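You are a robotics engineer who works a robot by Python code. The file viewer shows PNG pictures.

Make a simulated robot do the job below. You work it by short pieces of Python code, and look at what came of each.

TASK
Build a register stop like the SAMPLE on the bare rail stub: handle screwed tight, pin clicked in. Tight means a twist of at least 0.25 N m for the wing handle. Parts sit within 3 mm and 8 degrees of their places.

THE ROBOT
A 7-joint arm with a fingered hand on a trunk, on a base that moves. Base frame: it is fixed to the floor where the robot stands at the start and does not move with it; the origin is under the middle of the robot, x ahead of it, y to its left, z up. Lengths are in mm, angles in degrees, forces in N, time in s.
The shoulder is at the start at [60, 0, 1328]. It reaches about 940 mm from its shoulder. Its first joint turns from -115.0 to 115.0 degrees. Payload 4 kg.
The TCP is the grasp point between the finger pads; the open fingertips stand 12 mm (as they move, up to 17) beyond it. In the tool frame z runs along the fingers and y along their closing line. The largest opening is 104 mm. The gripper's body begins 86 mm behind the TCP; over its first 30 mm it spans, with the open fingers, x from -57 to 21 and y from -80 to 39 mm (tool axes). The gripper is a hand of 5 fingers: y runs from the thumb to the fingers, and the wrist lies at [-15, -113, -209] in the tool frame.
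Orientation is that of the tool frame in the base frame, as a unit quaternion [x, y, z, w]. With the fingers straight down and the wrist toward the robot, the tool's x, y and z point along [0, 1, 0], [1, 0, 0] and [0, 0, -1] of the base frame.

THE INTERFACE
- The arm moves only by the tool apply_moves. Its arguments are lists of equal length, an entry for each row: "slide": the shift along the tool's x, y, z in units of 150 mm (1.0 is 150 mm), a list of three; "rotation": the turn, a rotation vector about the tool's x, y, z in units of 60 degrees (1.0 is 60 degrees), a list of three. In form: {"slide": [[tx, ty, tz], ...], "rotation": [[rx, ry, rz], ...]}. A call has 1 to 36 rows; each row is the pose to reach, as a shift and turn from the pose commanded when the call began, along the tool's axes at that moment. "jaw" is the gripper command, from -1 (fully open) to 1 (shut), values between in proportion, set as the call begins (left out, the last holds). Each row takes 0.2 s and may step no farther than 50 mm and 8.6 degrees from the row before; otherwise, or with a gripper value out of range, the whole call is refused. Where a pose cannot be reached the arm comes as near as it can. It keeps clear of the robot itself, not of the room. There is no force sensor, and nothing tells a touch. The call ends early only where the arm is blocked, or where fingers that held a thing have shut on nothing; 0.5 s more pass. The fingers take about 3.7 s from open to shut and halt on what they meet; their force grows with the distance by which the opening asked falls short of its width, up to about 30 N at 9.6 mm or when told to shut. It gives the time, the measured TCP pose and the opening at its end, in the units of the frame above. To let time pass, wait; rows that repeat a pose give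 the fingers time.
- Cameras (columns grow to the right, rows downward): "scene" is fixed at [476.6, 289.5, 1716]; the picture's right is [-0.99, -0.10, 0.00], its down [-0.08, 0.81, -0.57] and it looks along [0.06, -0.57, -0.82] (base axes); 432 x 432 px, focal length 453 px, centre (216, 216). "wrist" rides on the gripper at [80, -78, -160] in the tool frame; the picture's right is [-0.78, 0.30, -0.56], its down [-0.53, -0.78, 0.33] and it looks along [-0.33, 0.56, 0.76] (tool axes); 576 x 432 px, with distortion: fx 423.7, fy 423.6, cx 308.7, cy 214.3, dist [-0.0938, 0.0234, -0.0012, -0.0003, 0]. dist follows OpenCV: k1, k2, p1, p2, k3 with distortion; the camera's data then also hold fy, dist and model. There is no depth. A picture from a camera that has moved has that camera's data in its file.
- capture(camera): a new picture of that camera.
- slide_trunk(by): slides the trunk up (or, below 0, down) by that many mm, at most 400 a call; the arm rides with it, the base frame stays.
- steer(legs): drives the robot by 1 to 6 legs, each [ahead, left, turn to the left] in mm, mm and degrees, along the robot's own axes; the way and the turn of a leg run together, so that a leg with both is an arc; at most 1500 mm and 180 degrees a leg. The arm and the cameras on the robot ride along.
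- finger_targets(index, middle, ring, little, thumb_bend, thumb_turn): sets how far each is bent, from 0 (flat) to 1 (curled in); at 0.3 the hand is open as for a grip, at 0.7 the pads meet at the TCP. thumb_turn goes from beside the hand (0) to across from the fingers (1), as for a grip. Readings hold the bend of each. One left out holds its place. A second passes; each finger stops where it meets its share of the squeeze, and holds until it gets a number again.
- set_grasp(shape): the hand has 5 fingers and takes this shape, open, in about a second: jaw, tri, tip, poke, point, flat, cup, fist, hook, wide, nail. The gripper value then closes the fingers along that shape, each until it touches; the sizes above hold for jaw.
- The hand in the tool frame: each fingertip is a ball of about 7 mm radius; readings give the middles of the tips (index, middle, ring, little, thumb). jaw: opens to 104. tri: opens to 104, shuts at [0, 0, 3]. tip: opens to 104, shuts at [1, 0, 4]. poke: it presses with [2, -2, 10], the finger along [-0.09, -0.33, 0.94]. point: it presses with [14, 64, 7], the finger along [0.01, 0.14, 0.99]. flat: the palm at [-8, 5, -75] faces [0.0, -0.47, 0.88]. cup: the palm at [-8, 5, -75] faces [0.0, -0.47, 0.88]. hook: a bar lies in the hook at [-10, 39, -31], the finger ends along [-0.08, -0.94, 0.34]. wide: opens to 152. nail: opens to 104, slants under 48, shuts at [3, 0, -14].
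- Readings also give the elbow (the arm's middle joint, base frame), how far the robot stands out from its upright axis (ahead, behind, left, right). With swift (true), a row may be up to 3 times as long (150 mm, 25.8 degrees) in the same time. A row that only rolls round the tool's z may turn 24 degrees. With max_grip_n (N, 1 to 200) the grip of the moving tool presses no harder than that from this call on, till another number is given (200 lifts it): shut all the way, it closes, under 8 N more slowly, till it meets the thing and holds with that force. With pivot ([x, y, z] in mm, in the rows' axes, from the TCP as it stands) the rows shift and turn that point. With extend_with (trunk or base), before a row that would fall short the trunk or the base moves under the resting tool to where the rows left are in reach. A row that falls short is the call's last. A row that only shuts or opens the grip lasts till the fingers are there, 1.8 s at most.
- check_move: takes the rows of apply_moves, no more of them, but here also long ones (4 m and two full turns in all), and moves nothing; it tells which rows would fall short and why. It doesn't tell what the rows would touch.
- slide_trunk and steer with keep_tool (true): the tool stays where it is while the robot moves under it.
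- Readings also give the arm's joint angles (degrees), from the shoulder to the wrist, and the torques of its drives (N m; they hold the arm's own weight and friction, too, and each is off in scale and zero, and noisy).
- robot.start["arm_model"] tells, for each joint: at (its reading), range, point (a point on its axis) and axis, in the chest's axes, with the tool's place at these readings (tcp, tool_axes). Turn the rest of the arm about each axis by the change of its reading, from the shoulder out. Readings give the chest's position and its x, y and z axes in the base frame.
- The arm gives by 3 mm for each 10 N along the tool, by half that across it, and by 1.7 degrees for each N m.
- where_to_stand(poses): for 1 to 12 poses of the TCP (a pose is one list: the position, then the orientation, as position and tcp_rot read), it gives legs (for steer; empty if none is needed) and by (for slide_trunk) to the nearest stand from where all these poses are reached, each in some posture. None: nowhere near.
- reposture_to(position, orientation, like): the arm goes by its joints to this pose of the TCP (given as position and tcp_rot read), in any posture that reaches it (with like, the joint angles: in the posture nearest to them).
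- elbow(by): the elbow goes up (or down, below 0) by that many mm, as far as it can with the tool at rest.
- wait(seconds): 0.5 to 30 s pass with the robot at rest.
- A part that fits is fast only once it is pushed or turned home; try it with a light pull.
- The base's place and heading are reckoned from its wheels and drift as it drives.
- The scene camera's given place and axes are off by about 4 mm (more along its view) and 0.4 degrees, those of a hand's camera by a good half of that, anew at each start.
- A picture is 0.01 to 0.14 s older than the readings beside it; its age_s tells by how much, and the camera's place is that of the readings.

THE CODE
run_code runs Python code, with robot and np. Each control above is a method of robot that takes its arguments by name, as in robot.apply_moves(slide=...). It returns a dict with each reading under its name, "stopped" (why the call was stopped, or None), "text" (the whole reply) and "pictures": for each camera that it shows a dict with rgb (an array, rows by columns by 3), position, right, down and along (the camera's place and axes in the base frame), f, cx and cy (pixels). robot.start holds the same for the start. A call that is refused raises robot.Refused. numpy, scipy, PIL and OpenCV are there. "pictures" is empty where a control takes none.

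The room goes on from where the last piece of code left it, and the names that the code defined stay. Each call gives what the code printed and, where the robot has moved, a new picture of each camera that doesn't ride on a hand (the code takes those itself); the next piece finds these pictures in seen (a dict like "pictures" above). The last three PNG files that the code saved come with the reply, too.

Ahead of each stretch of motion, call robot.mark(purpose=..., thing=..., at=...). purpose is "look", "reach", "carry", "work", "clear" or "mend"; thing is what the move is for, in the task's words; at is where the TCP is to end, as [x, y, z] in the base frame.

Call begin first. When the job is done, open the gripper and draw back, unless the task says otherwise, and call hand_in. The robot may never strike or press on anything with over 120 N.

Request:
begin()

```text
The code runs in /workdir/runs/start0.
time: 0.0
position: [244.2, -373.6, 1188.1]
tcp_rot: [0.707, 0.707, -0.001, 0.0]
opening: 103.6
shape: jaw
bend: [0.3, 0.3, 0.3, 0.3, 0.3, 0.97]
fingertips: [[5.4, 57.5, 3.0], [-11.4, 59.0, 3.8], [-28.0, 59.0, 0.2], [-42.4, 56.5, -18.5], [0.9, -59.2, 1.5]]
joint angles: [103.0, 27.2, 28.2, 110.3, 36.0, 43.1, -104.6]
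joint torques: [-0.17, -10.02, 3.54, -8.32, 0.51, 0.37, 0.04]
elbow: [21.7, -158.3, 1636.3]
trunk travel left (down, up): [-908.0, 82.0]
robot x, y, heading: [-0.3, -0.3, 0.0]
stands out: [320.0, 276.0, 276.0, 442.0]
chest position: [0.3, -0.4, 1327.3]
chest axes: [[1.0, 0.0, -0.0001], [0.0, 1.0, 0.0007], [0.0001, -0.0007, 1.0]]
at 0 s; pictures: scene
```

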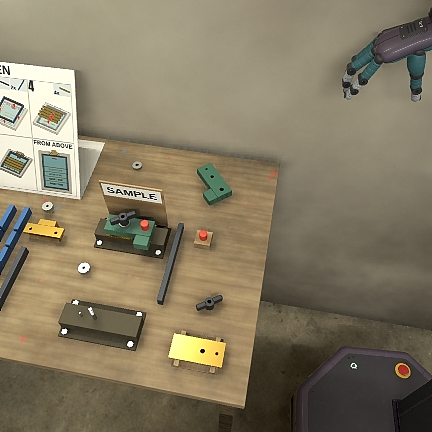

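```python
from PIL import Image
import cv2
print(robot.start.keys())
print(robot.start['arm_model'])
p=robot.start['pictures']['scene']
print({k:v for k,v in p.items() if k!='rgb'})
Image.fromarray(p['rgb']).resize((1296,1296),Image.LANCZOS).save('s0.png')
Image.fromarray(p['rgb'][150:390,30:270]).resize((1440,1440),Image.BICUBIC).save('s1.png')
r=robot.capture(camera='wrist')
w=r['pictures']['wrist']
print({k:v for k,v in w.items() if k!='rgb'})
Image.fromarray(w['rgb']).resize((1152,864),Image.LANCZOS).save('w0.png')
```

```text
dict_keys(['stopped', 'text', 'time', 'position', 'tcp_rot', 'opening', 'shape', 'bend', 'fingertips', 'joint angles', 'joint torques', 'elbow', 'trunk travel left (down, up)', 'robot x, y, heading', 'stands out', 'chest position', 'chest axes', 'pictures', 'arm_model'])
{'at': [102.96, 27.18, 28.16, 110.34, 36.0, 43.09, -104.61], 'range': [[-112.0, 112.0], [-18.0, 155.0], [-147.0, 147.0], [2.0, 152.0], [-164.0, 164.0], [-115.0, 115.0], [-172.0, 172.0]], 'point': [[59.8, 0.8, -99.9], [59.8, 0.9, 0.1], [49.1, -45.8, 93.6], [23.9, -154.7, 311.6], [57.8, -228.8, 234.7], [129.6, -386.3, 71.3], [171.8, -386.3, 15.5]], 'axis': [[0.0001, -0.0007, -1.0], [0.9745, -0.2243, 0.0003], [-0.1026, -0.4446, 0.8898], [0.9533, 0.2115, 0.2156], [0.302, -0.6616, -0.6863], [0.7727, -0.2517, 0.5827], [0.6019, -0.0006, -0.7985]], 'slides': [False, False, False, False, False, False, False], 'tcp': [243.1, -371.4, -137.9], 'tool_axes': [[0.0, 1.0, -0.0008], [1.0, 0.0, 0.0002], [0.0002, -0.0008, -1.0]]}
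{'position': array([ 476.6,  289.5, 1716. ]), 'right': array([-0.9947, -0.1027,  0.    ]), 'down': array([-0.0841,  0.8141, -0.5746]), 'along': array([ 0.059 , -0.5715, -0.8185]), 'f': 453.0, 'cx': 216.0, 'cy': 216.0, 'age_s': 0.073}
{'position': array([ 164.9, -293.6, 1348.6]), 'right': array([ 0.2972, -0.7752,  0.5574]), 'down': array([-0.7769, -0.5357, -0.331 ]), 'along': array([ 0.5552, -0.3346, -0.7615]), 'f': 423.7, 'cx': 308.7, 'cy': 214.3, 'fy': 423.6, 'dist': array([-0.0938,  0.0234, -0.0012, -0.0003,  0.    ]), 'model': 'radial', 'age_s': 0.072}
at 0 s; pictures: s0.png, s1.png, w0.png
```

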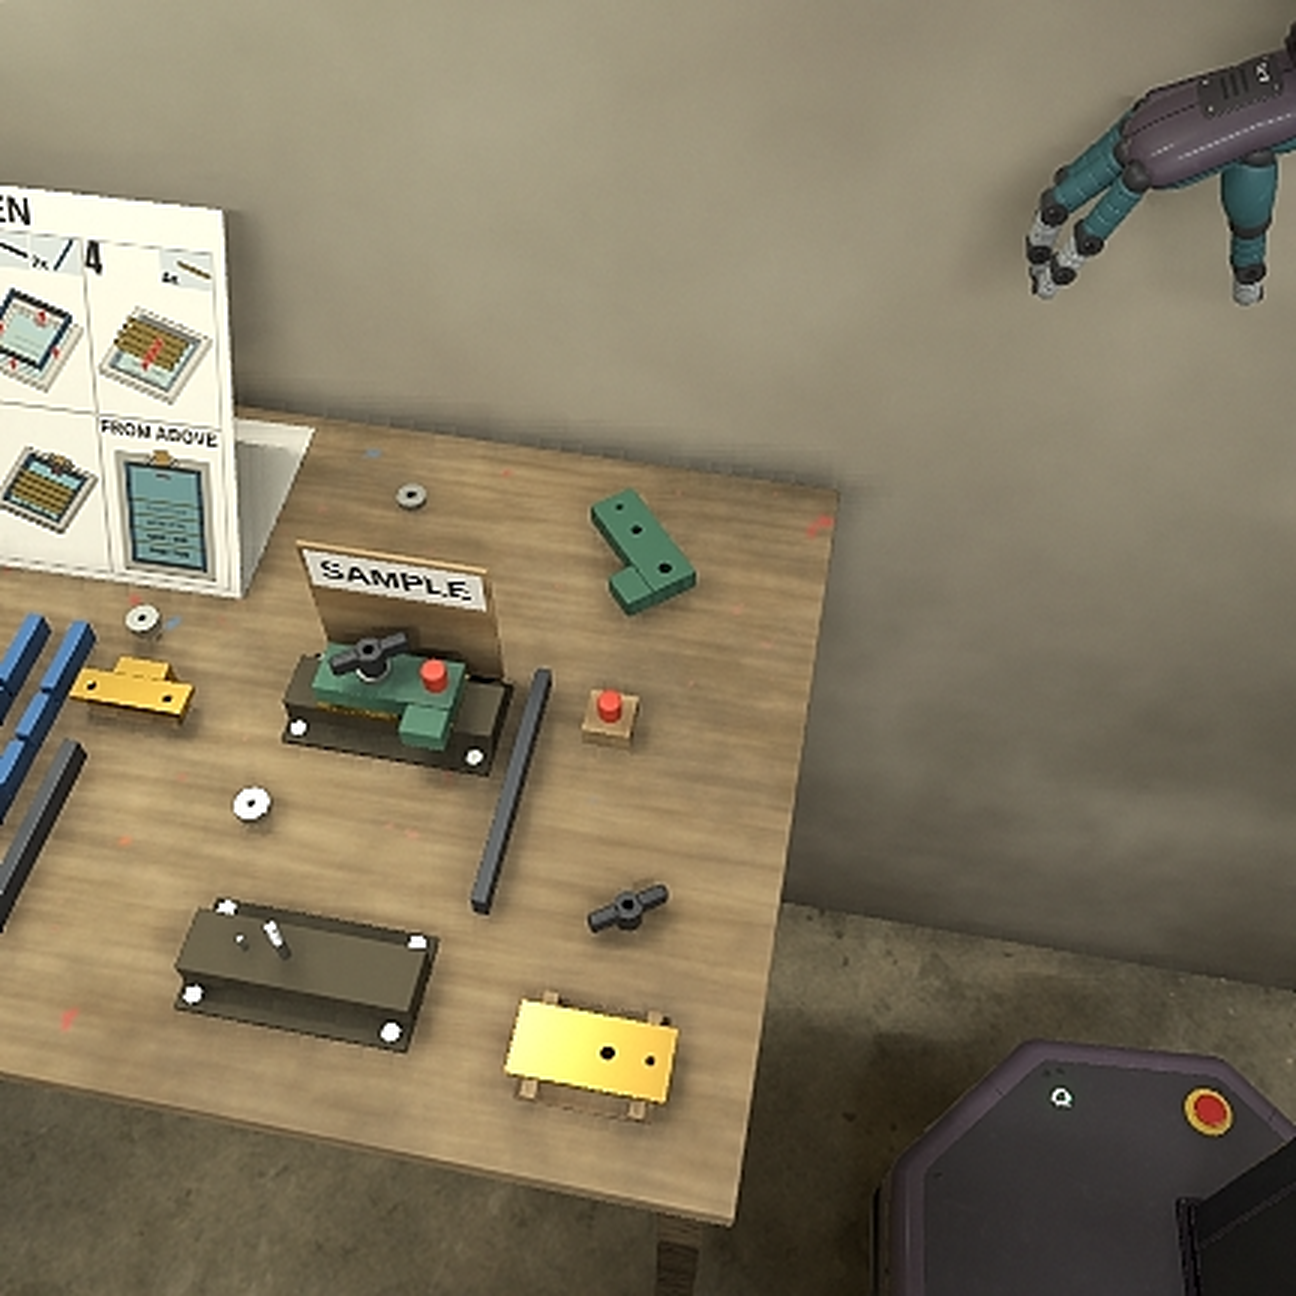

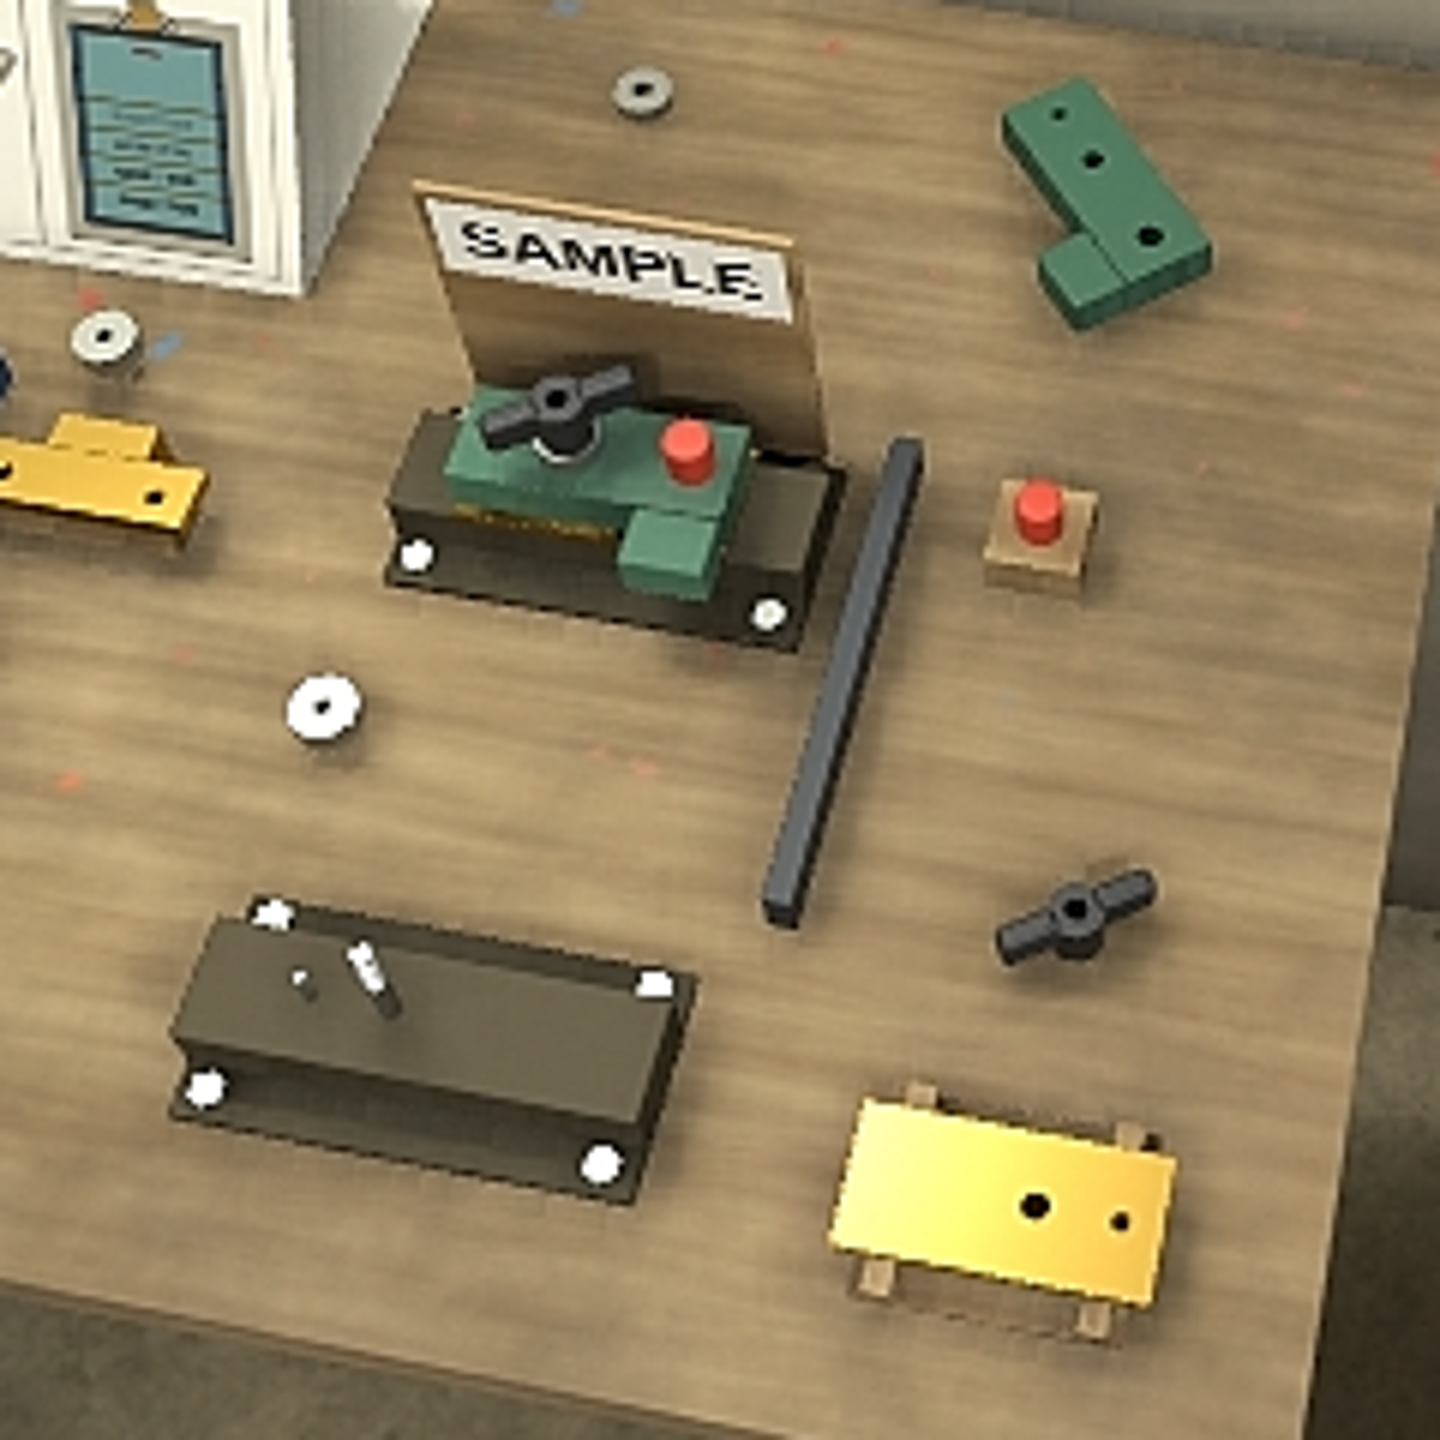

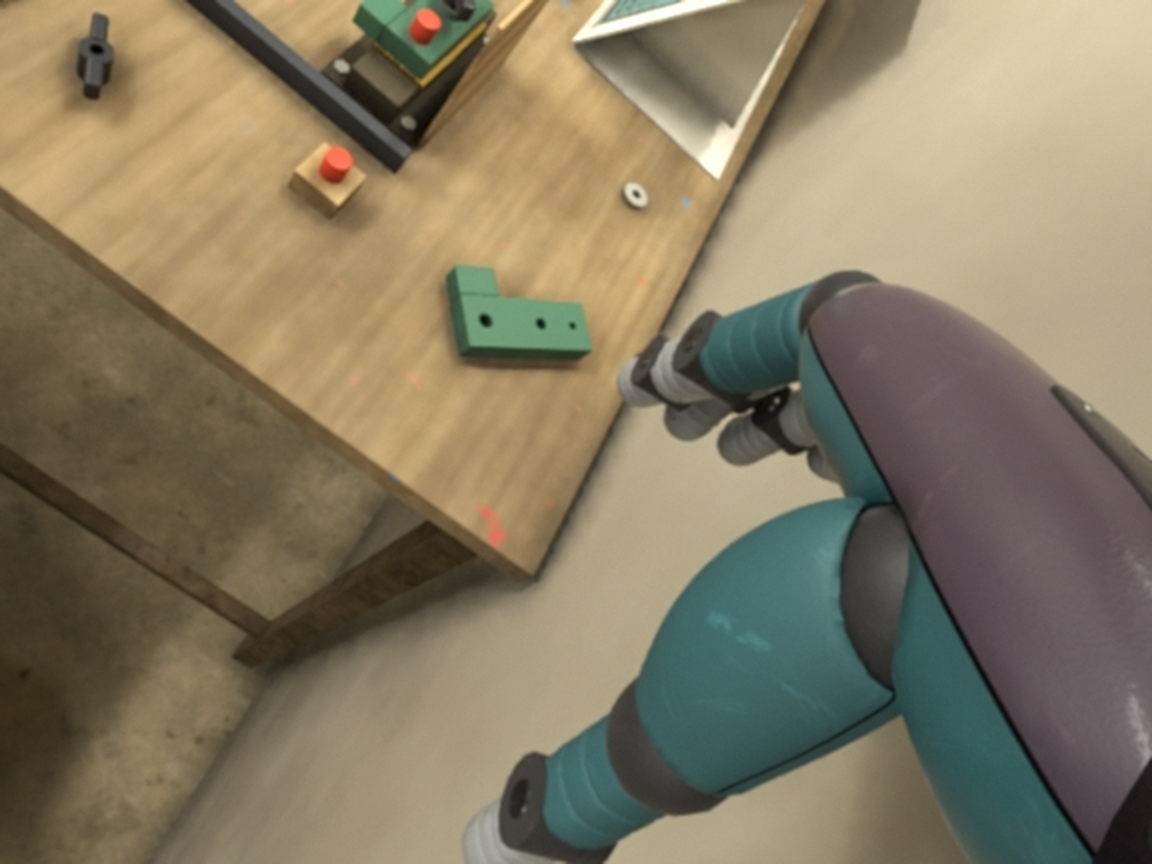

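```python
from scipy.spatial.transform import Rotation as Rot
np.set_printoptions(precision=2,suppress=True,linewidth=160)
def ray(c,u,v):
    if 'dist' in c:
        K=np.array([[c['f'],0,c['cx']],[0,c['fy'],c['cy']],[0,0,1]])
        x,y=cv2.undistortPointsIter(np.array([[[u,v]]],float),K,np.array(c['dist'],float),None,None,(3,50,1e-9))[0,0]
    else:
        x=(u-c['cx'])/c['f'];y=(v-c['cy'])/c['f']
    d=x*np.array(c['right'])+y*np.array(c['down'])+np.array(c['along'])
    return np.array(c['position'],float),d/np.linalg.norm(d)
def proj(c,P):
    P=np.atleast_2d(np.array(P,float))-c['position']
    X=np.stack([P@c['right'],P@c['down'],P@c['along']],1)
    x=X[:,0]/X[:,2];y=X[:,1]/X[:,2]
    if 'dist' in c:
        k1,k2,p1,p2,k3=c['dist'];r2=x*x+y*y;s=1+k1*r2+k2*r2*r2+k3*r2**3
        x,y=x*s+2*p1*x*y+p2*(r2+2*x*x),y*s+p1*(r2+2*y*y)+2*p2*x*y
    return np.stack([c['cx']+c['f']*x,c['cy']+c.get('fy',c['f'])*y],1)
def onz(c,u,v,z):
    o,d=ray(c,u,v);return o+d*(z-o[2])/d[2]
def tri(*obs):
    A=np.zeros((3,3));b=np.zeros(3);R=[ray(*o) for o in obs]
    for o,d in R:
        M=np.eye(3)-np.outer(d,d);A+=M;b+=M@o
    P=np.linalg.solve(A,b)
    return P,[round(float(np.linalg.norm(np.cross(P-o,d))),2) for o,d in R]
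def crop(c,u0,v0,u1,v1,s,name,grid=True):
    im=cv2.resize(np.ascontiguousarray(c['rgb'][v0:v1,u0:u1]),None,fx=s,fy=s,interpolation=cv2.INTER_CUBIC)
    Image.fromarray(im).save(name)
    return lambda x,y:(u0+(x+.5)/s-.5,v0+(y+.5)/s-.5)
S0=p;W0=w
fs=lambda x,y:(30+(x+.5)/6-.5,150+(y+.5)/6-.5)
f3=lambda x,y:((x+.5)/3-.5,(y+.5)/3-.5)
f2=lambda x,y:((x+.5)/2-.5,(y+.5)/2-.5)
for n,a,b in [('g small',(1059,114),(572,325)),('g mid',(1093,159),(541,323)),('g big',(1150,236),(486,320)),('washer far',(642,90),(636,194)),('pin top',(1039,497),(338,158)),('wing',(1076,908),(96,48)),('sample pin',(687,437),(427,20))]:
    print(n,tri((S0,*fs(*a)),(W0,*f2(*b))))
print('corner',tri((S0,*f3(838,491)),(W0,*f2(535,574))))
print('red',tri((S0,*f3(820,526)),(W0,*f2(493,526))))
print('blue',tri((S0,*f3(372,454)),(W0,*f2(686,203))))
crop(W0,130,0,300,120,8,'a.png')
crop(S0,85,195,185,265,14,'b.png')
```

```text
g small (array([ 575.62, -441.45,  865.6 ]), [2.56, 2.56])
g mid (array([ 559.07, -418.8 ,  865.98]), [2.4, 2.4])
g big (array([ 532.14, -381.77,  865.77]), [2.32, 2.32])
washer far (array([ 753.31, -447.11,  854.05]), [2.05, 2.05])
pin top (array([ 558.23, -240.25,  885.88]), [3.64, 3.64])
wing (array([527.59, -88.04, 872.69]), [3.3, 3.3])
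sample pin (array([ 682.15, -230.8 ,  920.24]), [3.07, 3.07])
corner (array([ 394.48, -498.83,  842.26]), [2.36, 2.36])
red (array([ 408.55, -456.64,  843.9 ]), [2.52, 2.52])
blue (array([ 799.81, -498.66,  844.52]), [1.6, 1.6])
at 0 s; pictures: a.png, b.png
```

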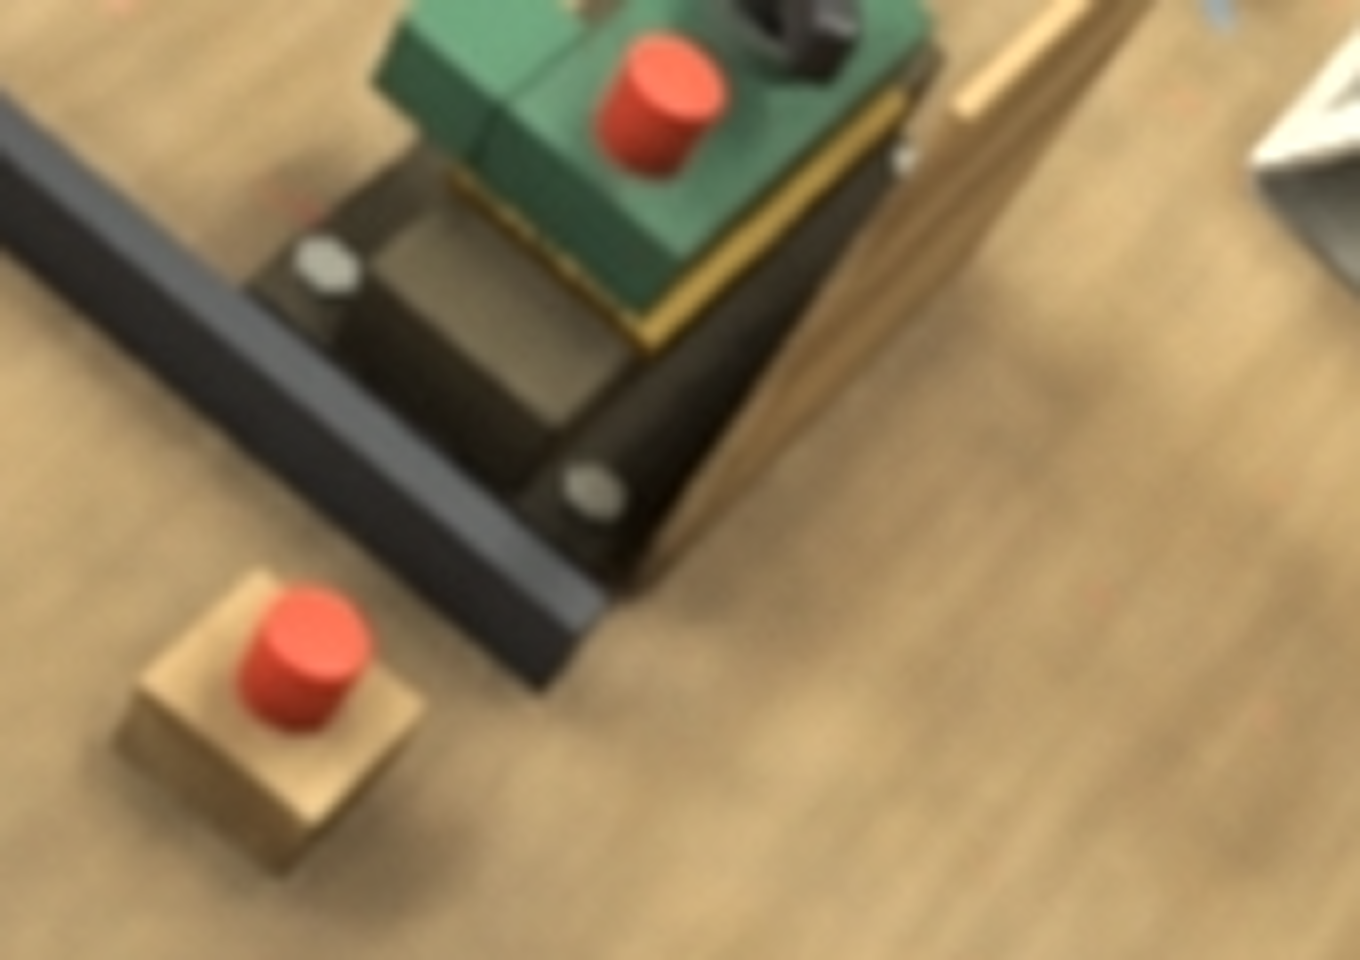

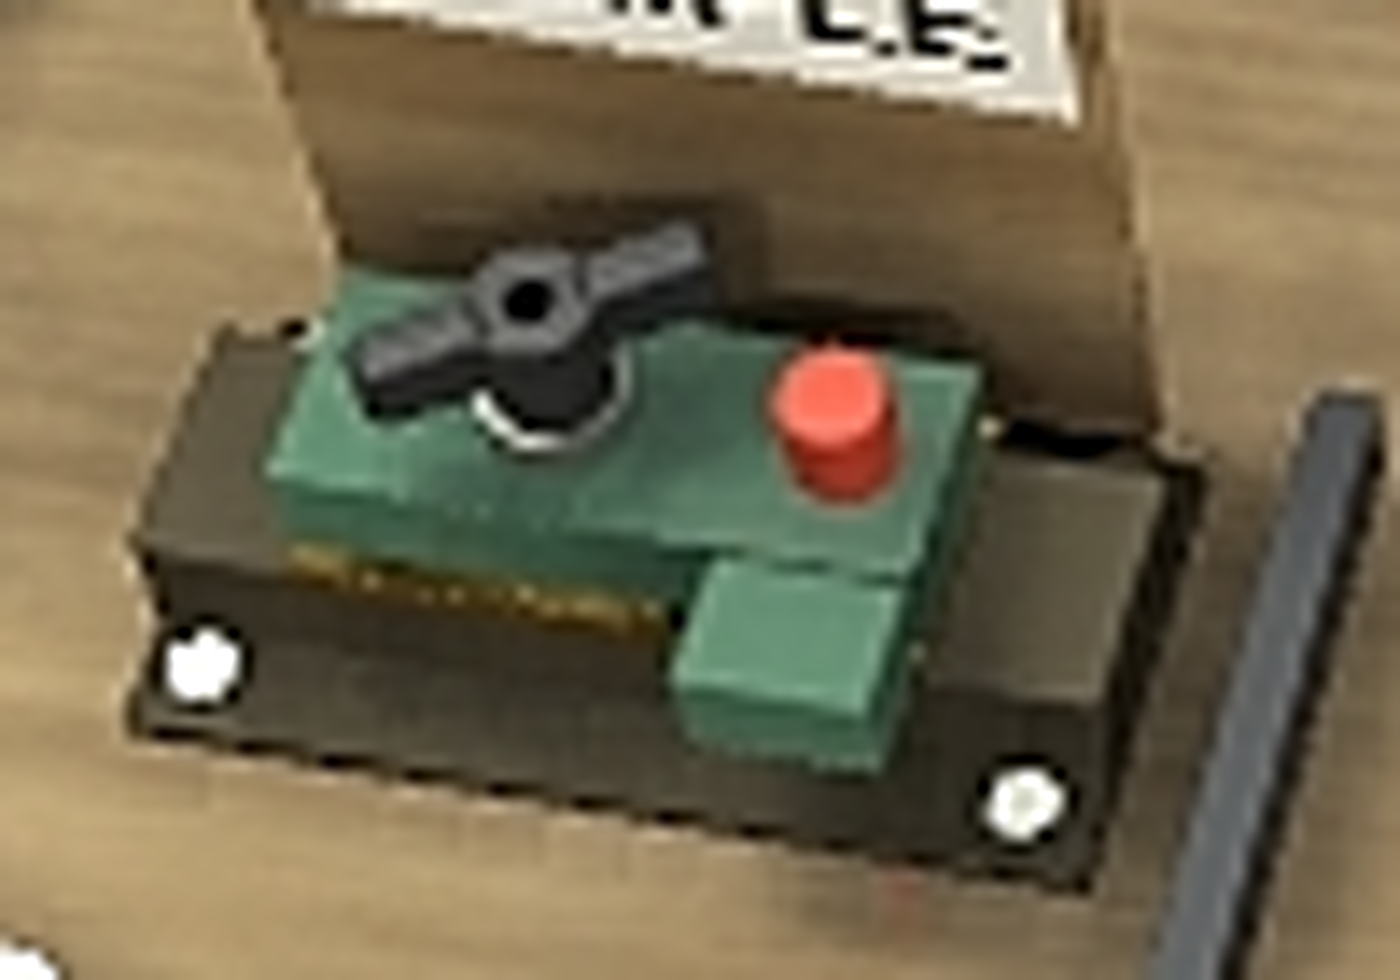

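```python
T=845
for n,a,z in [('stud base',(392,1012),T+30),('stud top',(360,950),T+80),('dowel base',(310,995),T+30),('rail c1',(222,917),T+30),('rail c2',(675,995),T+30),('rail c3',(635,1122),T+30),('rail c4',(170,1035),T+30),
 ('bolt1',(272,912),T+6),('bolt2',(654,985),T+6),('bolt3',(601,1163),T+6),('bolt4',(205,1087),T+6),
 ('pl c1',(866,1100),T+20),('pl c2',(1176,1160),T+20),('pl c3',(1150,1303),T+20),('pl c4',(830,1241),T+20),('pl big',(1035,1206),T+20),('pl small',(1120,1221),T+20),
 ('white1',(322,707),T+15),('white2',(103,336),T+15),('bar1',(906,440),T+14),('bar2',(780,908),T+14),('wing1',(1003,940),T+28),('wing2',(1152,880),T+28),('sign tl',(415,184),T+120),('sign tr',(795,243),T+120),('sign br',(830,460),T)]:
    print(n,onz(S0,*fs(*a),z))
print('tablecorner',onz(S0,*f3(735,1218),T),onz(S0,*f3(838,491),T),onz(S0,*f3(0,1072),T))
print('stand',onz(S0,*f3(243,597),T),onz(S0,*f3(315,428),T))
print('sign top',tri((S0,*fs(795,243)),(W0,130+958/8,105/8)))
crop(S0,50,290,240,385,8,'a.png')
crop(S0,20,190,110,285,14,'b.png')
```

```text
stud base [747.91 -30.06 875.  ]
stud top [746.89 -29.96 925.  ]
dowel base [776.13 -33.05 875.  ]
rail c1 [812.82 -56.94 875.  ]
rail c2 [657.2  -45.33 875.  ]
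rail c3 [661.48  -1.84 875.  ]
rail c4 [817.59 -14.95 875.  ]
bolt1 [805.88 -70.39 851.  ]
bolt2 [670.11 -57.68 851.  ]
bolt3 [674.94   4.47 851.  ]
bolt4 [810.39  -7.28 851.  ]
pl c1 [590.77 -20.2  865.  ]
pl c2 [489.11 -10.75 865.  ]
pl c3 [493.02  35.16 865.  ]
pl c4 [594.88  26.29 865.  ]
pl big [532.15   8.63 865.  ]
pl small [504.9   10.63 865.  ]
white1 [ 806.85 -145.42  860.  ]
white2 [ 936.42 -297.1   860.  ]
bar1 [ 616.95 -281.34  859.  ]
bar2 [631.23 -86.26 859.  ]
wing1 [552.96 -76.39 873.  ]
wing2 [ 505.77 -103.05  873.  ]
sign tl [ 790.44 -302.21  965.  ]
sign tr [ 650.77 -289.65  965.  ]
sign br [ 647.01 -278.43  845.  ]
tablecorner [444.4   94.47 845.  ] [ 396.   -498.93  845.  ] [920.11  54.53 845.  ]
stand [ 869.59 -335.96  845.  ] [ 857.58 -525.75  845.  ]
sign top (array([ 646.1 , -275.31,  981.88]), [1.21, 1.21])
at 0 s; pictures: a.png, b.png
```

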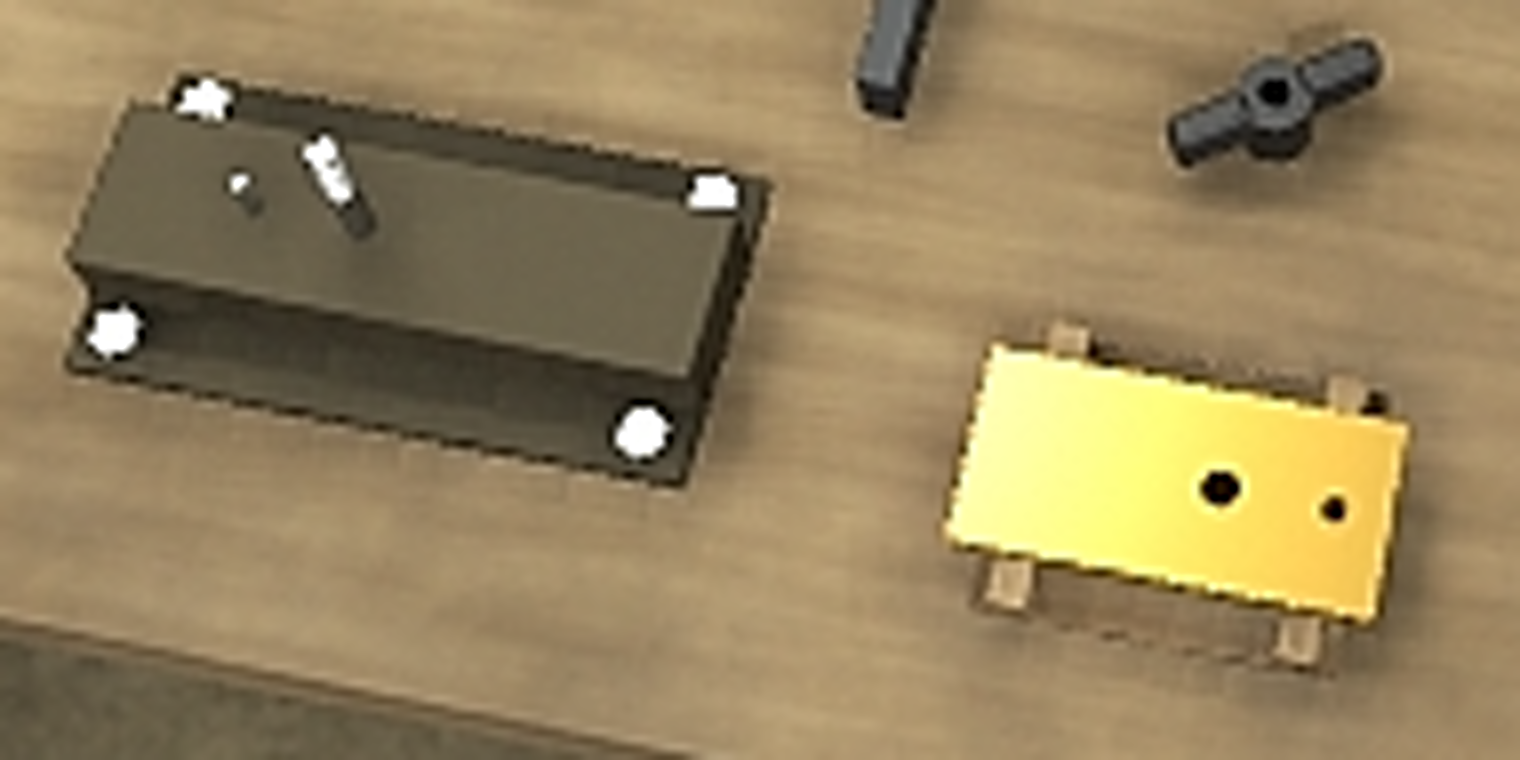

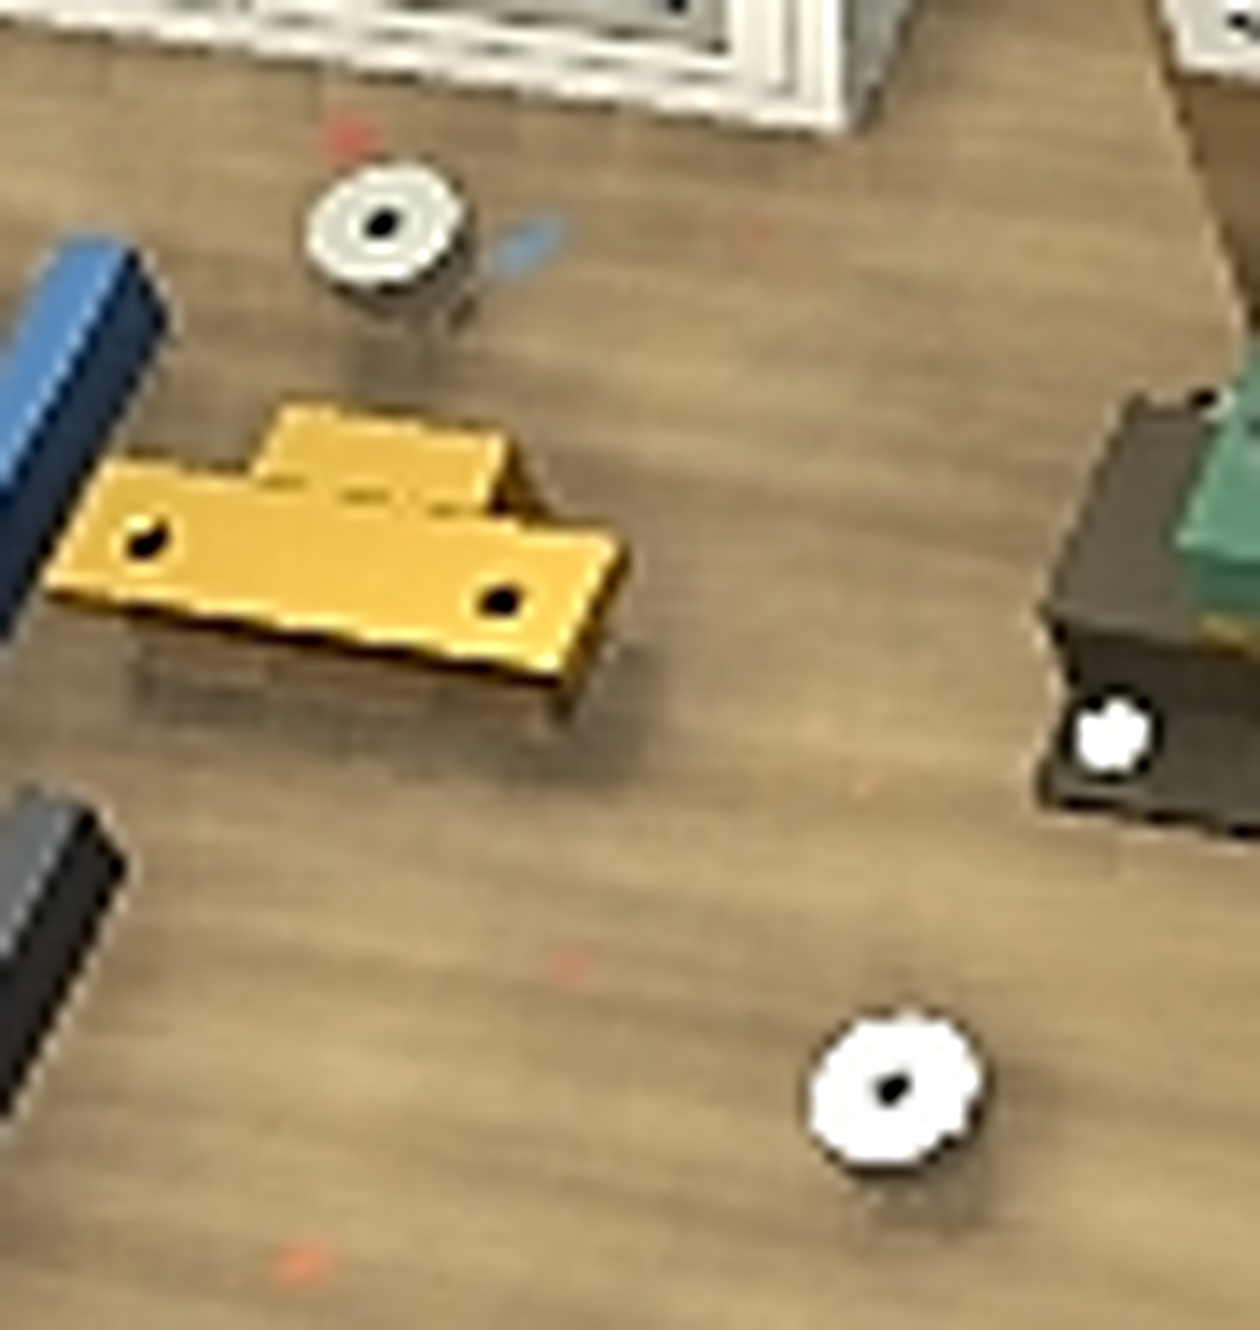

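```python
print('wall',onz(S0,*f3(790,903),0),onz(S0,*f3(1290,988),0))
def Ryaw(yaw):
    a=np.radians(yaw)
    y=np.array([np.cos(a),np.sin(a),0]);z=np.array([0,0,-1.]);x=np.cross(y,z)
    return np.stack([x,y,z],1)
def Q(R): return Rot.from_matrix(R).as_quat().tolist()
AM=robot.start['arm_model']
q0=np.array(AM['at']);RG=np.array(AM['range']);PT=np.array(AM['point']);AX=np.array(AM['axis'])
def fk(q,full=False):
    R=np.eye(3);t=np.zeros(3);pts=[];axs=[]
    for i in range(7):
        pts.append(R@PT[i]+t);axs.append(R@AX[i])
        Ri=Rot.from_rotvec(AX[i]/np.linalg.norm(AX[i])*np.radians(q[i]-q0[i])).as_matrix()
        t=t+R@(PT[i]-Ri@PT[i]);R=R@Ri
    P=R@np.array(AM['tcp'])+t;Rt=R@np.array(AM['tool_axes']).T
    return (P,Rt,np.array(pts),np.array(axs)) if full else (P,Rt)
def ik(P,R,q,chest,it=60):
    q=np.array(q,float)
    for k in range(it):
        p,r,pts,axs=fk(q,True)
        e=np.r_[(P-chest-p)/300,Rot.from_matrix(R@r.T).as_rotvec()]
        if np.linalg.norm(e)<1e-4:break
        J=np.vstack([np.cross(axs,p-pts).T/300,axs.T])
        dq=J.T@np.linalg.solve(J@J.T+1e-3*np.eye(6),e)
        q=np.clip(q+np.degrees(dq)*min(1,0.3/max(1e-9,np.abs(dq).max())),RG[:,0],RG[:,1])
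    return q,np.linalg.norm(e),pts+chest
def sim(way,q,chest):
    for (P0,y0),(P1,y1) in zip(way[:-1],way[1:]):
        worst=0;mm=999
        for s in np.linspace(0,1,25)[1:]:
            q,e,pts=ik(np.array(P0)*(1-s)+np.array(P1)*s,Ryaw(y0*(1-s)+y1*s),q,chest);worst=max(worst,e);mm=min(mm,np.minimum(q-RG[:,0],RG[:,1]-q).min())
        print(P1,y1,q.round(0),'err',round(worst,4),'marg',round(mm),'elb',pts[3].round(0))
    return q
ch=np.array(robot.start['chest position'])
sim([([244,-374,1188],0),([545,8,960],85),([545,8,865],85),([600,0,980],0),([735,-30,980],-95),([735,-30,880],-95),([700,-100,1080],-95),([559,-419,1050],-144),([559,-419,860],-144)],q0,ch)
print()
sim([([244,-374,1188],0),([545,8,960],-95),([545,8,865],-95),([600,0,980],0),([735,-30,980],85),([735,-30,880],85),([700,-100,1080],85),([559,-419,1050],36),([559,-419,860],36),([753,-447,860],-30)],q0,ch)
for P,y in [([545,8,865],85),([735,-30,880],-95),([735,-30,880],85),([559,-419,860],-144),([559,-419,860],36),([753,-447,860],-20)]:
    print(P,y,robot.where_to_stand(poses=[P+Q(Ryaw(y))])['text'][:200])
```

```text
wall [ 365.55 -507.43    0.  ] [-292.61 -454.23    0.  ]
[545, 8, 960] 85 [  33.   71.   31.   83.   11.   39. -114.] err 0.0 marg 10 elb [ 339. -180. 1439.]
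[545, 8, 865] 85 [  31.   85.   29.   73.    9.   37. -118.] err 0.0001 marg 54 elb [ 358. -180. 1358.]
[600, 0, 980] 0 [ 35.  70.  43. 100.  47. -30. -80.] err 0.0 marg 52 elb [ 328. -189. 1448.]
[735, -30, 980] -95 [  1.  95.  50.  20.  92. -87. -63.] err 0.0001 marg 18 elb [ 409.   -5. 1297.]
[735, -30, 880] -95 [-11. 112.  53.   2.  93. -82. -74.] err 0.5399 marg 0 elb [ 370.   77. 1183.]
[700, -100, 1080] -95 [ 18.  78.  53.  49.  92. -90. -58.] err 0.3572 marg 0 elb [ 385. -107. 1400.]
[559, -419, 1050] -144 [ 41.  86.  48.  29. 100. -97. -53.] err 0.0 marg 18 elb [ 323. -230. 1352.]
[559, -419, 860] -144 [ 25. 115.  50.   2.  99. -87. -66.] err 0.6202 marg 0 elb [ 348. -120. 1168.]

[545, 8, 960] -95 [  26.   94.   68.   84.   73. -101.  -24.] err 0.0001 marg 1 elb [ 373. -155. 1303.]
[545, 8, 865] -95 [ 23. 103.  62.  75.  67. -94. -24.] err 0.0001 marg 14 elb [ 374. -132. 1249.]
[600, 0, 980] 0 [ 42.  76.  52. 100.  48. -37. -91.] err 0.0 marg 22 elb [ 315. -225. 1410.]
[735, -30, 980] 85 [ 12. 105.  -4.   2.  41.  88. -99.] err 0.3253 marg 0 elb [ 390.  -72. 1234.]
[735, -30, 880] 85 [ 12. 120.  -1.   2.  38.  91. -97.] err 0.8709 marg 0 elb [ 355.  -64. 1151.]
[700, -100, 1080] 85 [  18.   80.   -0.   27.   36.   85. -111.] err 0.8106 marg 0 elb [ 387. -108. 1390.]
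[559, -419, 1050] 36 [  48.   75.   -6.   42.   47.   68. -106.] err 0.0 marg 28 elb [ 286. -251. 1419.]
[559, -419, 860] 36 [  50.  108.   -6.    7.   47.   68. -103.] err 0.0001 marg 5 elb [ 275. -254. 1220.]
[753, -447, 860] -30 [ 42. 122. -31.   2.  22.  49.   6.] err 1.1411 marg 0 elb [ 301. -194. 1164.]
[545, 8, 865] 85 legs: []
by: 0.0
[735, -30, 880] -95 legs: [[150.0, 0.0, 0.0]]
by: -100.0
[735, -30, 880] 85 legs: [[150.0, -75.0, 0.0]]
by: -100.0
[559, -419, 860] -144 legs: [[150.0, -75.0, 0.0]]
by: -100.0
[559, -419, 860] 36 legs: [[75.0, -150.0, 0.0]]
by: 0.0
[753, -447, 860] -20 legs: [[150.0, -75.0, 0.0]]
by: -200.0
at 0 s; pictures: scene
```

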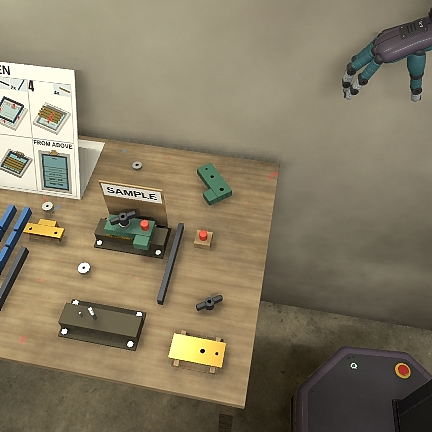

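```python
for dz in (-80,-150,-220):
    c=ch+[110,0,dz];print('dz',dz)
    sim([([354,-374,1188+dz],0),([545,8,960],85),([545,8,865],85),([600,0,980],0),([735,-30,980],-95),([735,-30,880],-95),([700,-100,1080],-95),([559,-419,1050],-144),([559,-419,860],-144),([700,-100,1080],-95),([735,-30,890],-95),([753,-447,1050],-5),([753,-447,860],-5),([748,-30,920],-5),([527,-88,865],120),([748,-30,930],90),([748,-30,930],-90),([748,-30,930],90)],q0,c)
for P in [(0,0,0),(-30,0,0),(11,0,0),(39,0,0),(-60,0,0),(0,0,50),(0,0,100),(0,0,150)]:
    print(P,proj(W0,np.array(robot.start['position'])+Ryaw(0)@np.array(P)))
```

```text
dz -80
[545, 8, 960] 85 [  45.   54.   36.  110.   13.   33. -116.] err 0.0 marg 10 elb [ 369. -201. 1453.]
[545, 8, 865] 85 [  43.   69.   32.  104.   10.   26. -121.] err 0.0001 marg 42 elb [ 409. -223. 1373.]
[600, 0, 980] 0 [ 52.  59.  57. 125.  48. -40. -80.] err 0.0 marg 27 elb [ 355. -236. 1427.]
[735, -30, 980] -95 [ 21.  76.  57.  71.  91. -93. -40.] err 0.0 marg 22 elb [ 486. -121. 1335.]
[735, -30, 880] -95 [ 18.  86.  53.  66.  87. -87. -37.] err 0.0001 marg 22 elb [ 502. -108. 1273.]
[700, -100, 1080] -95 [ 34.  62.  62.  82.  96. -95. -46.] err 0.0 marg 20 elb [ 426. -174. 1410.]
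[559, -419, 1050] -144 [ 62.  67.  53.  68. 102. -96. -42.] err 0.0 marg 19 elb [ 320. -284. 1385.]
[559, -419, 860] -144 [ 58.  87.  46.  59.  94. -84. -36.] err 0.0 marg 20 elb [ 358. -294. 1269.]
[700, -100, 1080] -95 [ 34.  62.  62.  82.  96. -95. -46.] err 0.0 marg 20 elb [ 426. -175. 1410.]
[735, -30, 890] -95 [ 18.  85.  53.  67.  87. -87. -37.] err 0.0 marg 20 elb [ 501. -110. 1279.]
[753, -447, 1050] -5 [  64.   94.  104.   41.   90.  -61. -172.] err 0.5238 marg 0 elb [ 323. -313. 1225.]
[753, -447, 860] -5 [  57.  109.  105.   25.   90.  -48. -172.] err 0.7958 marg 0 elb [ 352. -278. 1136.]
[748, -30, 920] -5 [  50.   90.   71.   93.   52.  -51. -112.] err 0.6557 marg 0 elb [ 397. -266. 1246.]
[527, -88, 865] 120 [  60.  125.  102.   81.   90. -102. -172.] err 1.8816 marg 0 elb [ 315. -247. 1046.]
[748, -30, 930] 90 [  28.  109.  122.   37.   90.  -90. -172.] err 1.8674 marg 0 elb [ 461. -155. 1131.]
[748, -30, 930] -90 [  26.   95.   78.   68.   64. -103.  -47.] err 1.4848 marg 0 elb [ 485. -150. 1219.]
[748, -30, 930] 90 [  28.  109.  122.   37.   90.  -90. -172.] err 1.675 marg 0 elb [ 461. -155. 1131.]
dz -150
[545, 8, 960] 85 [  49.   44.   42.  111.   13.   41. -110.] err 0.0 marg 10 elb [ 329. -184. 1429.]
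[545, 8, 865] 85 [  46.   59.   36.  109.   10.   31. -115.] err 0.0001 marg 41 elb [ 379. -213. 1360.]
[600, 0, 980] 0 [ 42.  33.  46. 126.  61. -20. -76.] err 0.0 marg 26 elb [ 312. -129. 1470.]
[735, -30, 980] -95 [ 12.  58.  36.  72. 114. -84. -47.] err 0.0 marg 27 elb [ 462.  -61. 1361.]
[735, -30, 880] -95 [ 10.  69.  33.  70. 110. -78. -41.] err 0.0001 marg 31 elb [ 491.  -55. 1304.]
[700, -100, 1080] -95 [ 23.  44.  39.  80. 118. -85. -57.] err 0.0 marg 30 elb [ 393.  -94. 1430.]
[559, -419, 1050] -144 [ 50.  52.  26.  66. 127. -88. -53.] err 0.0 marg 27 elb [ 348. -208. 1395.]
[559, -419, 860] -144 [ 47.  70.  21.  65. 121. -74. -42.] err 0.0 marg 28 elb [ 394. -241. 1296.]
[700, -100, 1080] -95 [ 23.  44.  39.  80. 118. -85. -57.] err 0.0 marg 30 elb [ 393.  -93. 1430.]
[735, -30, 890] -95 [ 10.  68.  33.  71. 111. -78. -42.] err 0.0 marg 31 elb [ 489.  -55. 1311.]
[753, -447, 1050] -5 [  63.   88.  107.   39.   90.  -67. -172.] err 0.5166 marg 0 elb [ 331. -310. 1188.]
[753, -447, 860] -5 [  62.  103.  101.   36.   90.  -52. -172.] err 0.6307 marg 0 elb [ 330. -301. 1098.]
[748, -30, 920] -5 [  51.   83.   76.   96.   61.  -54. -116.] err 0.5286 marg 0 elb [ 389. -269. 1219.]
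[527, -88, 865] 120 [  58.  126.  113.   87.   90. -112. -172.] err 1.7415 marg 0 elb [ 319. -240.  972.]
[748, -30, 930] 90 [  30.  106.  125.   44.   90.  -95. -172.] err 1.7282 marg 0 elb [ 461. -168. 1080.]
[748, -30, 930] -90 [  26.   87.   79.   71.   69. -106.  -48.] err 1.3729 marg 0 elb [ 483. -155. 1195.]
[748, -30, 930] 90 [  30.  106.  125.   44.   90.  -95. -172.] err 1.5454 marg 0 elb [ 461. -168. 1080.]
dz -220
[545, 8, 960] 85 [  54.   35.   48.  110.   15.   50. -106.] err 0.0 marg 10 elb [ 288. -162. 1394.]
[545, 8, 865] 85 [  49.   48.   42.  111.   10.   37. -110.] err 0.0001 marg 41 elb [ 341. -198. 1340.]
[600, 0, 980] 0 [ -4.  14.  -8. 124.  33.   6. -35.] err 0.0001 marg 27 elb [ 252.    7. 1448.]
[735, -30, 980] -95 [-43.  72. -79.  70.  33.  75.  77.] err 0.0001 marg 29 elb [ 412.  229. 1215.]
[735, -30, 880] -95 [-43.  80. -73.  72.  38.  67.  81.] err 0.0001 marg 40 elb [ 423.  235. 1166.]
[700, -100, 1080] -95 [-41.  62. -85.  75.  28.  76.  65.] err 0.0 marg 39 elb [ 402.  204. 1273.]
[559, -419, 1050] -144 [  4.  69. -83.  62.  32.  87.  78.] err 0.0 marg 28 elb [ 496.  -23. 1233.]
[559, -419, 860] -144 [  4.  84. -74.  67.  40.  71.  86.] err 0.0 marg 29 elb [ 518.  -21. 1143.]
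[700, -100, 1080] -95 [-41.  61. -84.  75.  28.  76.  66.] err 0.0 marg 39 elb [ 401.  204. 1274.]
[735, -30, 890] -95 [-43.  79. -73.  72.  37.  68.  80.] err 0.0 marg 40 elb [ 422.  234. 1173.]
[753, -447, 1050] -5 [ 38.  61. -20.  34.  46.  62. -52.] err 0.0001 marg 32 elb [ 410. -188. 1279.]
[753, -447, 860] -5 [ 39.  73. -13.  42.  51.  44. -66.] err 0.0 marg 33 elb [ 429. -211. 1212.]
[748, -30, 920] -5 [-10.  40. -19.  97.  55.  12. -47.] err 0.0 marg 46 elb [ 394.   38. 1374.]
[527, -88, 865] 120 [  36.   47.   18.   97.   11.   67. -147.] err 0.0001 marg 25 elb [ 378. -150. 1346.]
[748, -30, 930] 90 [  22.   59.   17.   58.   23.   74. -110.] err 0.0 marg 26 elb [ 448. -110. 1289.]
[748, -30, 930] -90 [-43.  79. -80.  71.  41.  70.  72.] err 0.0001 marg 45 elb [ 420.  236. 1175.]
[748, -30, 930] 90 [  19.   58.   12.   58.   27.   74. -112.] err 0.0001 marg 41 elb [ 451.  -99. 1291.]
(0, 0, 0) [[300.21 289.46]]
(-30, 0, 0) [[348.83 318.74]]
(11, 0, 0) [[281.01 277.83]]
(39, 0, 0) [[228.7  245.89]]
(-60, 0, 0) [[392.32 344.69]]
(0, 0, 50) [[250.87 306.99]]
(0, 0, 100) [[215.84 319.3 ]]
(0, 0, 150) [[189.78 328.38]]
at 0 s; pictures: none, as the robot has not moved
```

```python
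LAST=None;PICS={'W0':W0}
def show(r,keys=('time','stopped','position','opening','joint angles','elbow')):
    R=Rot.from_quat(r['tcp_rot']).as_matrix()
    print({k:r.get(k) for k in keys},'yaw',round(np.degrees(np.arctan2(R[1,1],R[0,1])),2),'z-tilt',np.degrees(R[:2,2]).round(2))
robot.mark(purpose='reach',thing='yellow plate',at=[545,8,960])
r=robot.steer(legs=[[110,0,0]]);print(r['text'])
r=robot.slide_trunk(by=-150);print(r['text']);LAST=r
CMD=[np.array(r['position'],float),Rot.from_quat(r['tcp_rot']).as_matrix()]
def snap(name,save=True):
    r=robot.capture(camera='wrist');c=r['pictures']['wrist'];c['reading']={k:v for k,v in r.items() if k!='pictures'};PICS[name]=c
    if save: Image.fromarray(c['rgb']).resize((1152,864),Image.BICUBIC).save('w.png')
    return c
c=snap('W1');print(c['reading'])
```

```text
time: 1.6
position: [350.9, -372.8, 1187.8]
tcp_rot: [0.708, 0.706, 0.0, -0.001]
opening: 103.6
shape: jaw
bend: [0.3, 0.3, 0.3, 0.3, 0.3, 0.97]
fingertips: [[5.4, 57.5, 3.0], [-11.4, 59.0, 3.8], [-28.0, 59.0, 0.2], [-42.4, 56.5, -18.5], [0.9, -59.2, 1.5]]
joint angles: [102.9, 27.2, 28.2, 110.3, 36.0, 43.0, -104.6]
joint torques: [-0.19, -10.02, 3.4, -8.21, 0.51, 0.39, 0.07]
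elbow: [133.2, -157.2, 1639.0]
trunk travel left (down, up): [-908.0, 82.0]
robot x, y, heading: [106.5, -2.0, -0.2]
stands out: [320.0, 276.0, 276.0, 442.0]
chest position: [107.7, -1.7, 1328.0]
chest axes: [[1.0, -0.0023, -0.0005], [0.0023, 1.0, 0.0007], [0.0005, -0.0007, 1.0]]
time: 4.0
position: [349.0, -373.4, 1038.6]
tcp_rot: [0.708, 0.706, 0.0, 0.0]
opening: 103.6
shape: jaw
bend: [0.3, 0.3, 0.3, 0.3, 0.3, 0.97]
fingertips: [[5.4, 57.5, 3.0], [-11.4, 59.0, 3.8], [-28.0, 59.0, 0.2], [-42.4, 56.5, -18.5], [0.9, -59.2, 1.5]]
joint angles: [102.9, 27.1, 28.1, 110.3, 36.0, 43.2, -104.4]
joint torques: [0.08, -9.82, 3.55, -8.18, 0.54, 0.27, -0.02]
elbow: [129.8, -155.7, 1489.6]
trunk travel left (down, up): [-758.0, 232.0]
robot x, y, heading: [106.6, -2.0, -0.2]
stands out: [320.0, 276.0, 276.0, 442.0]
chest position: [106.9, -0.8, 1176.3]
chest axes: [[1.0, -0.0023, -0.0001], [0.0023, 1.0, 0.0006], [0.0001, -0.0006, 1.0]]
{'stopped': None, 'text': 'taken', 'taken': ''}
at 4 s; pictures: scene, w.png
```

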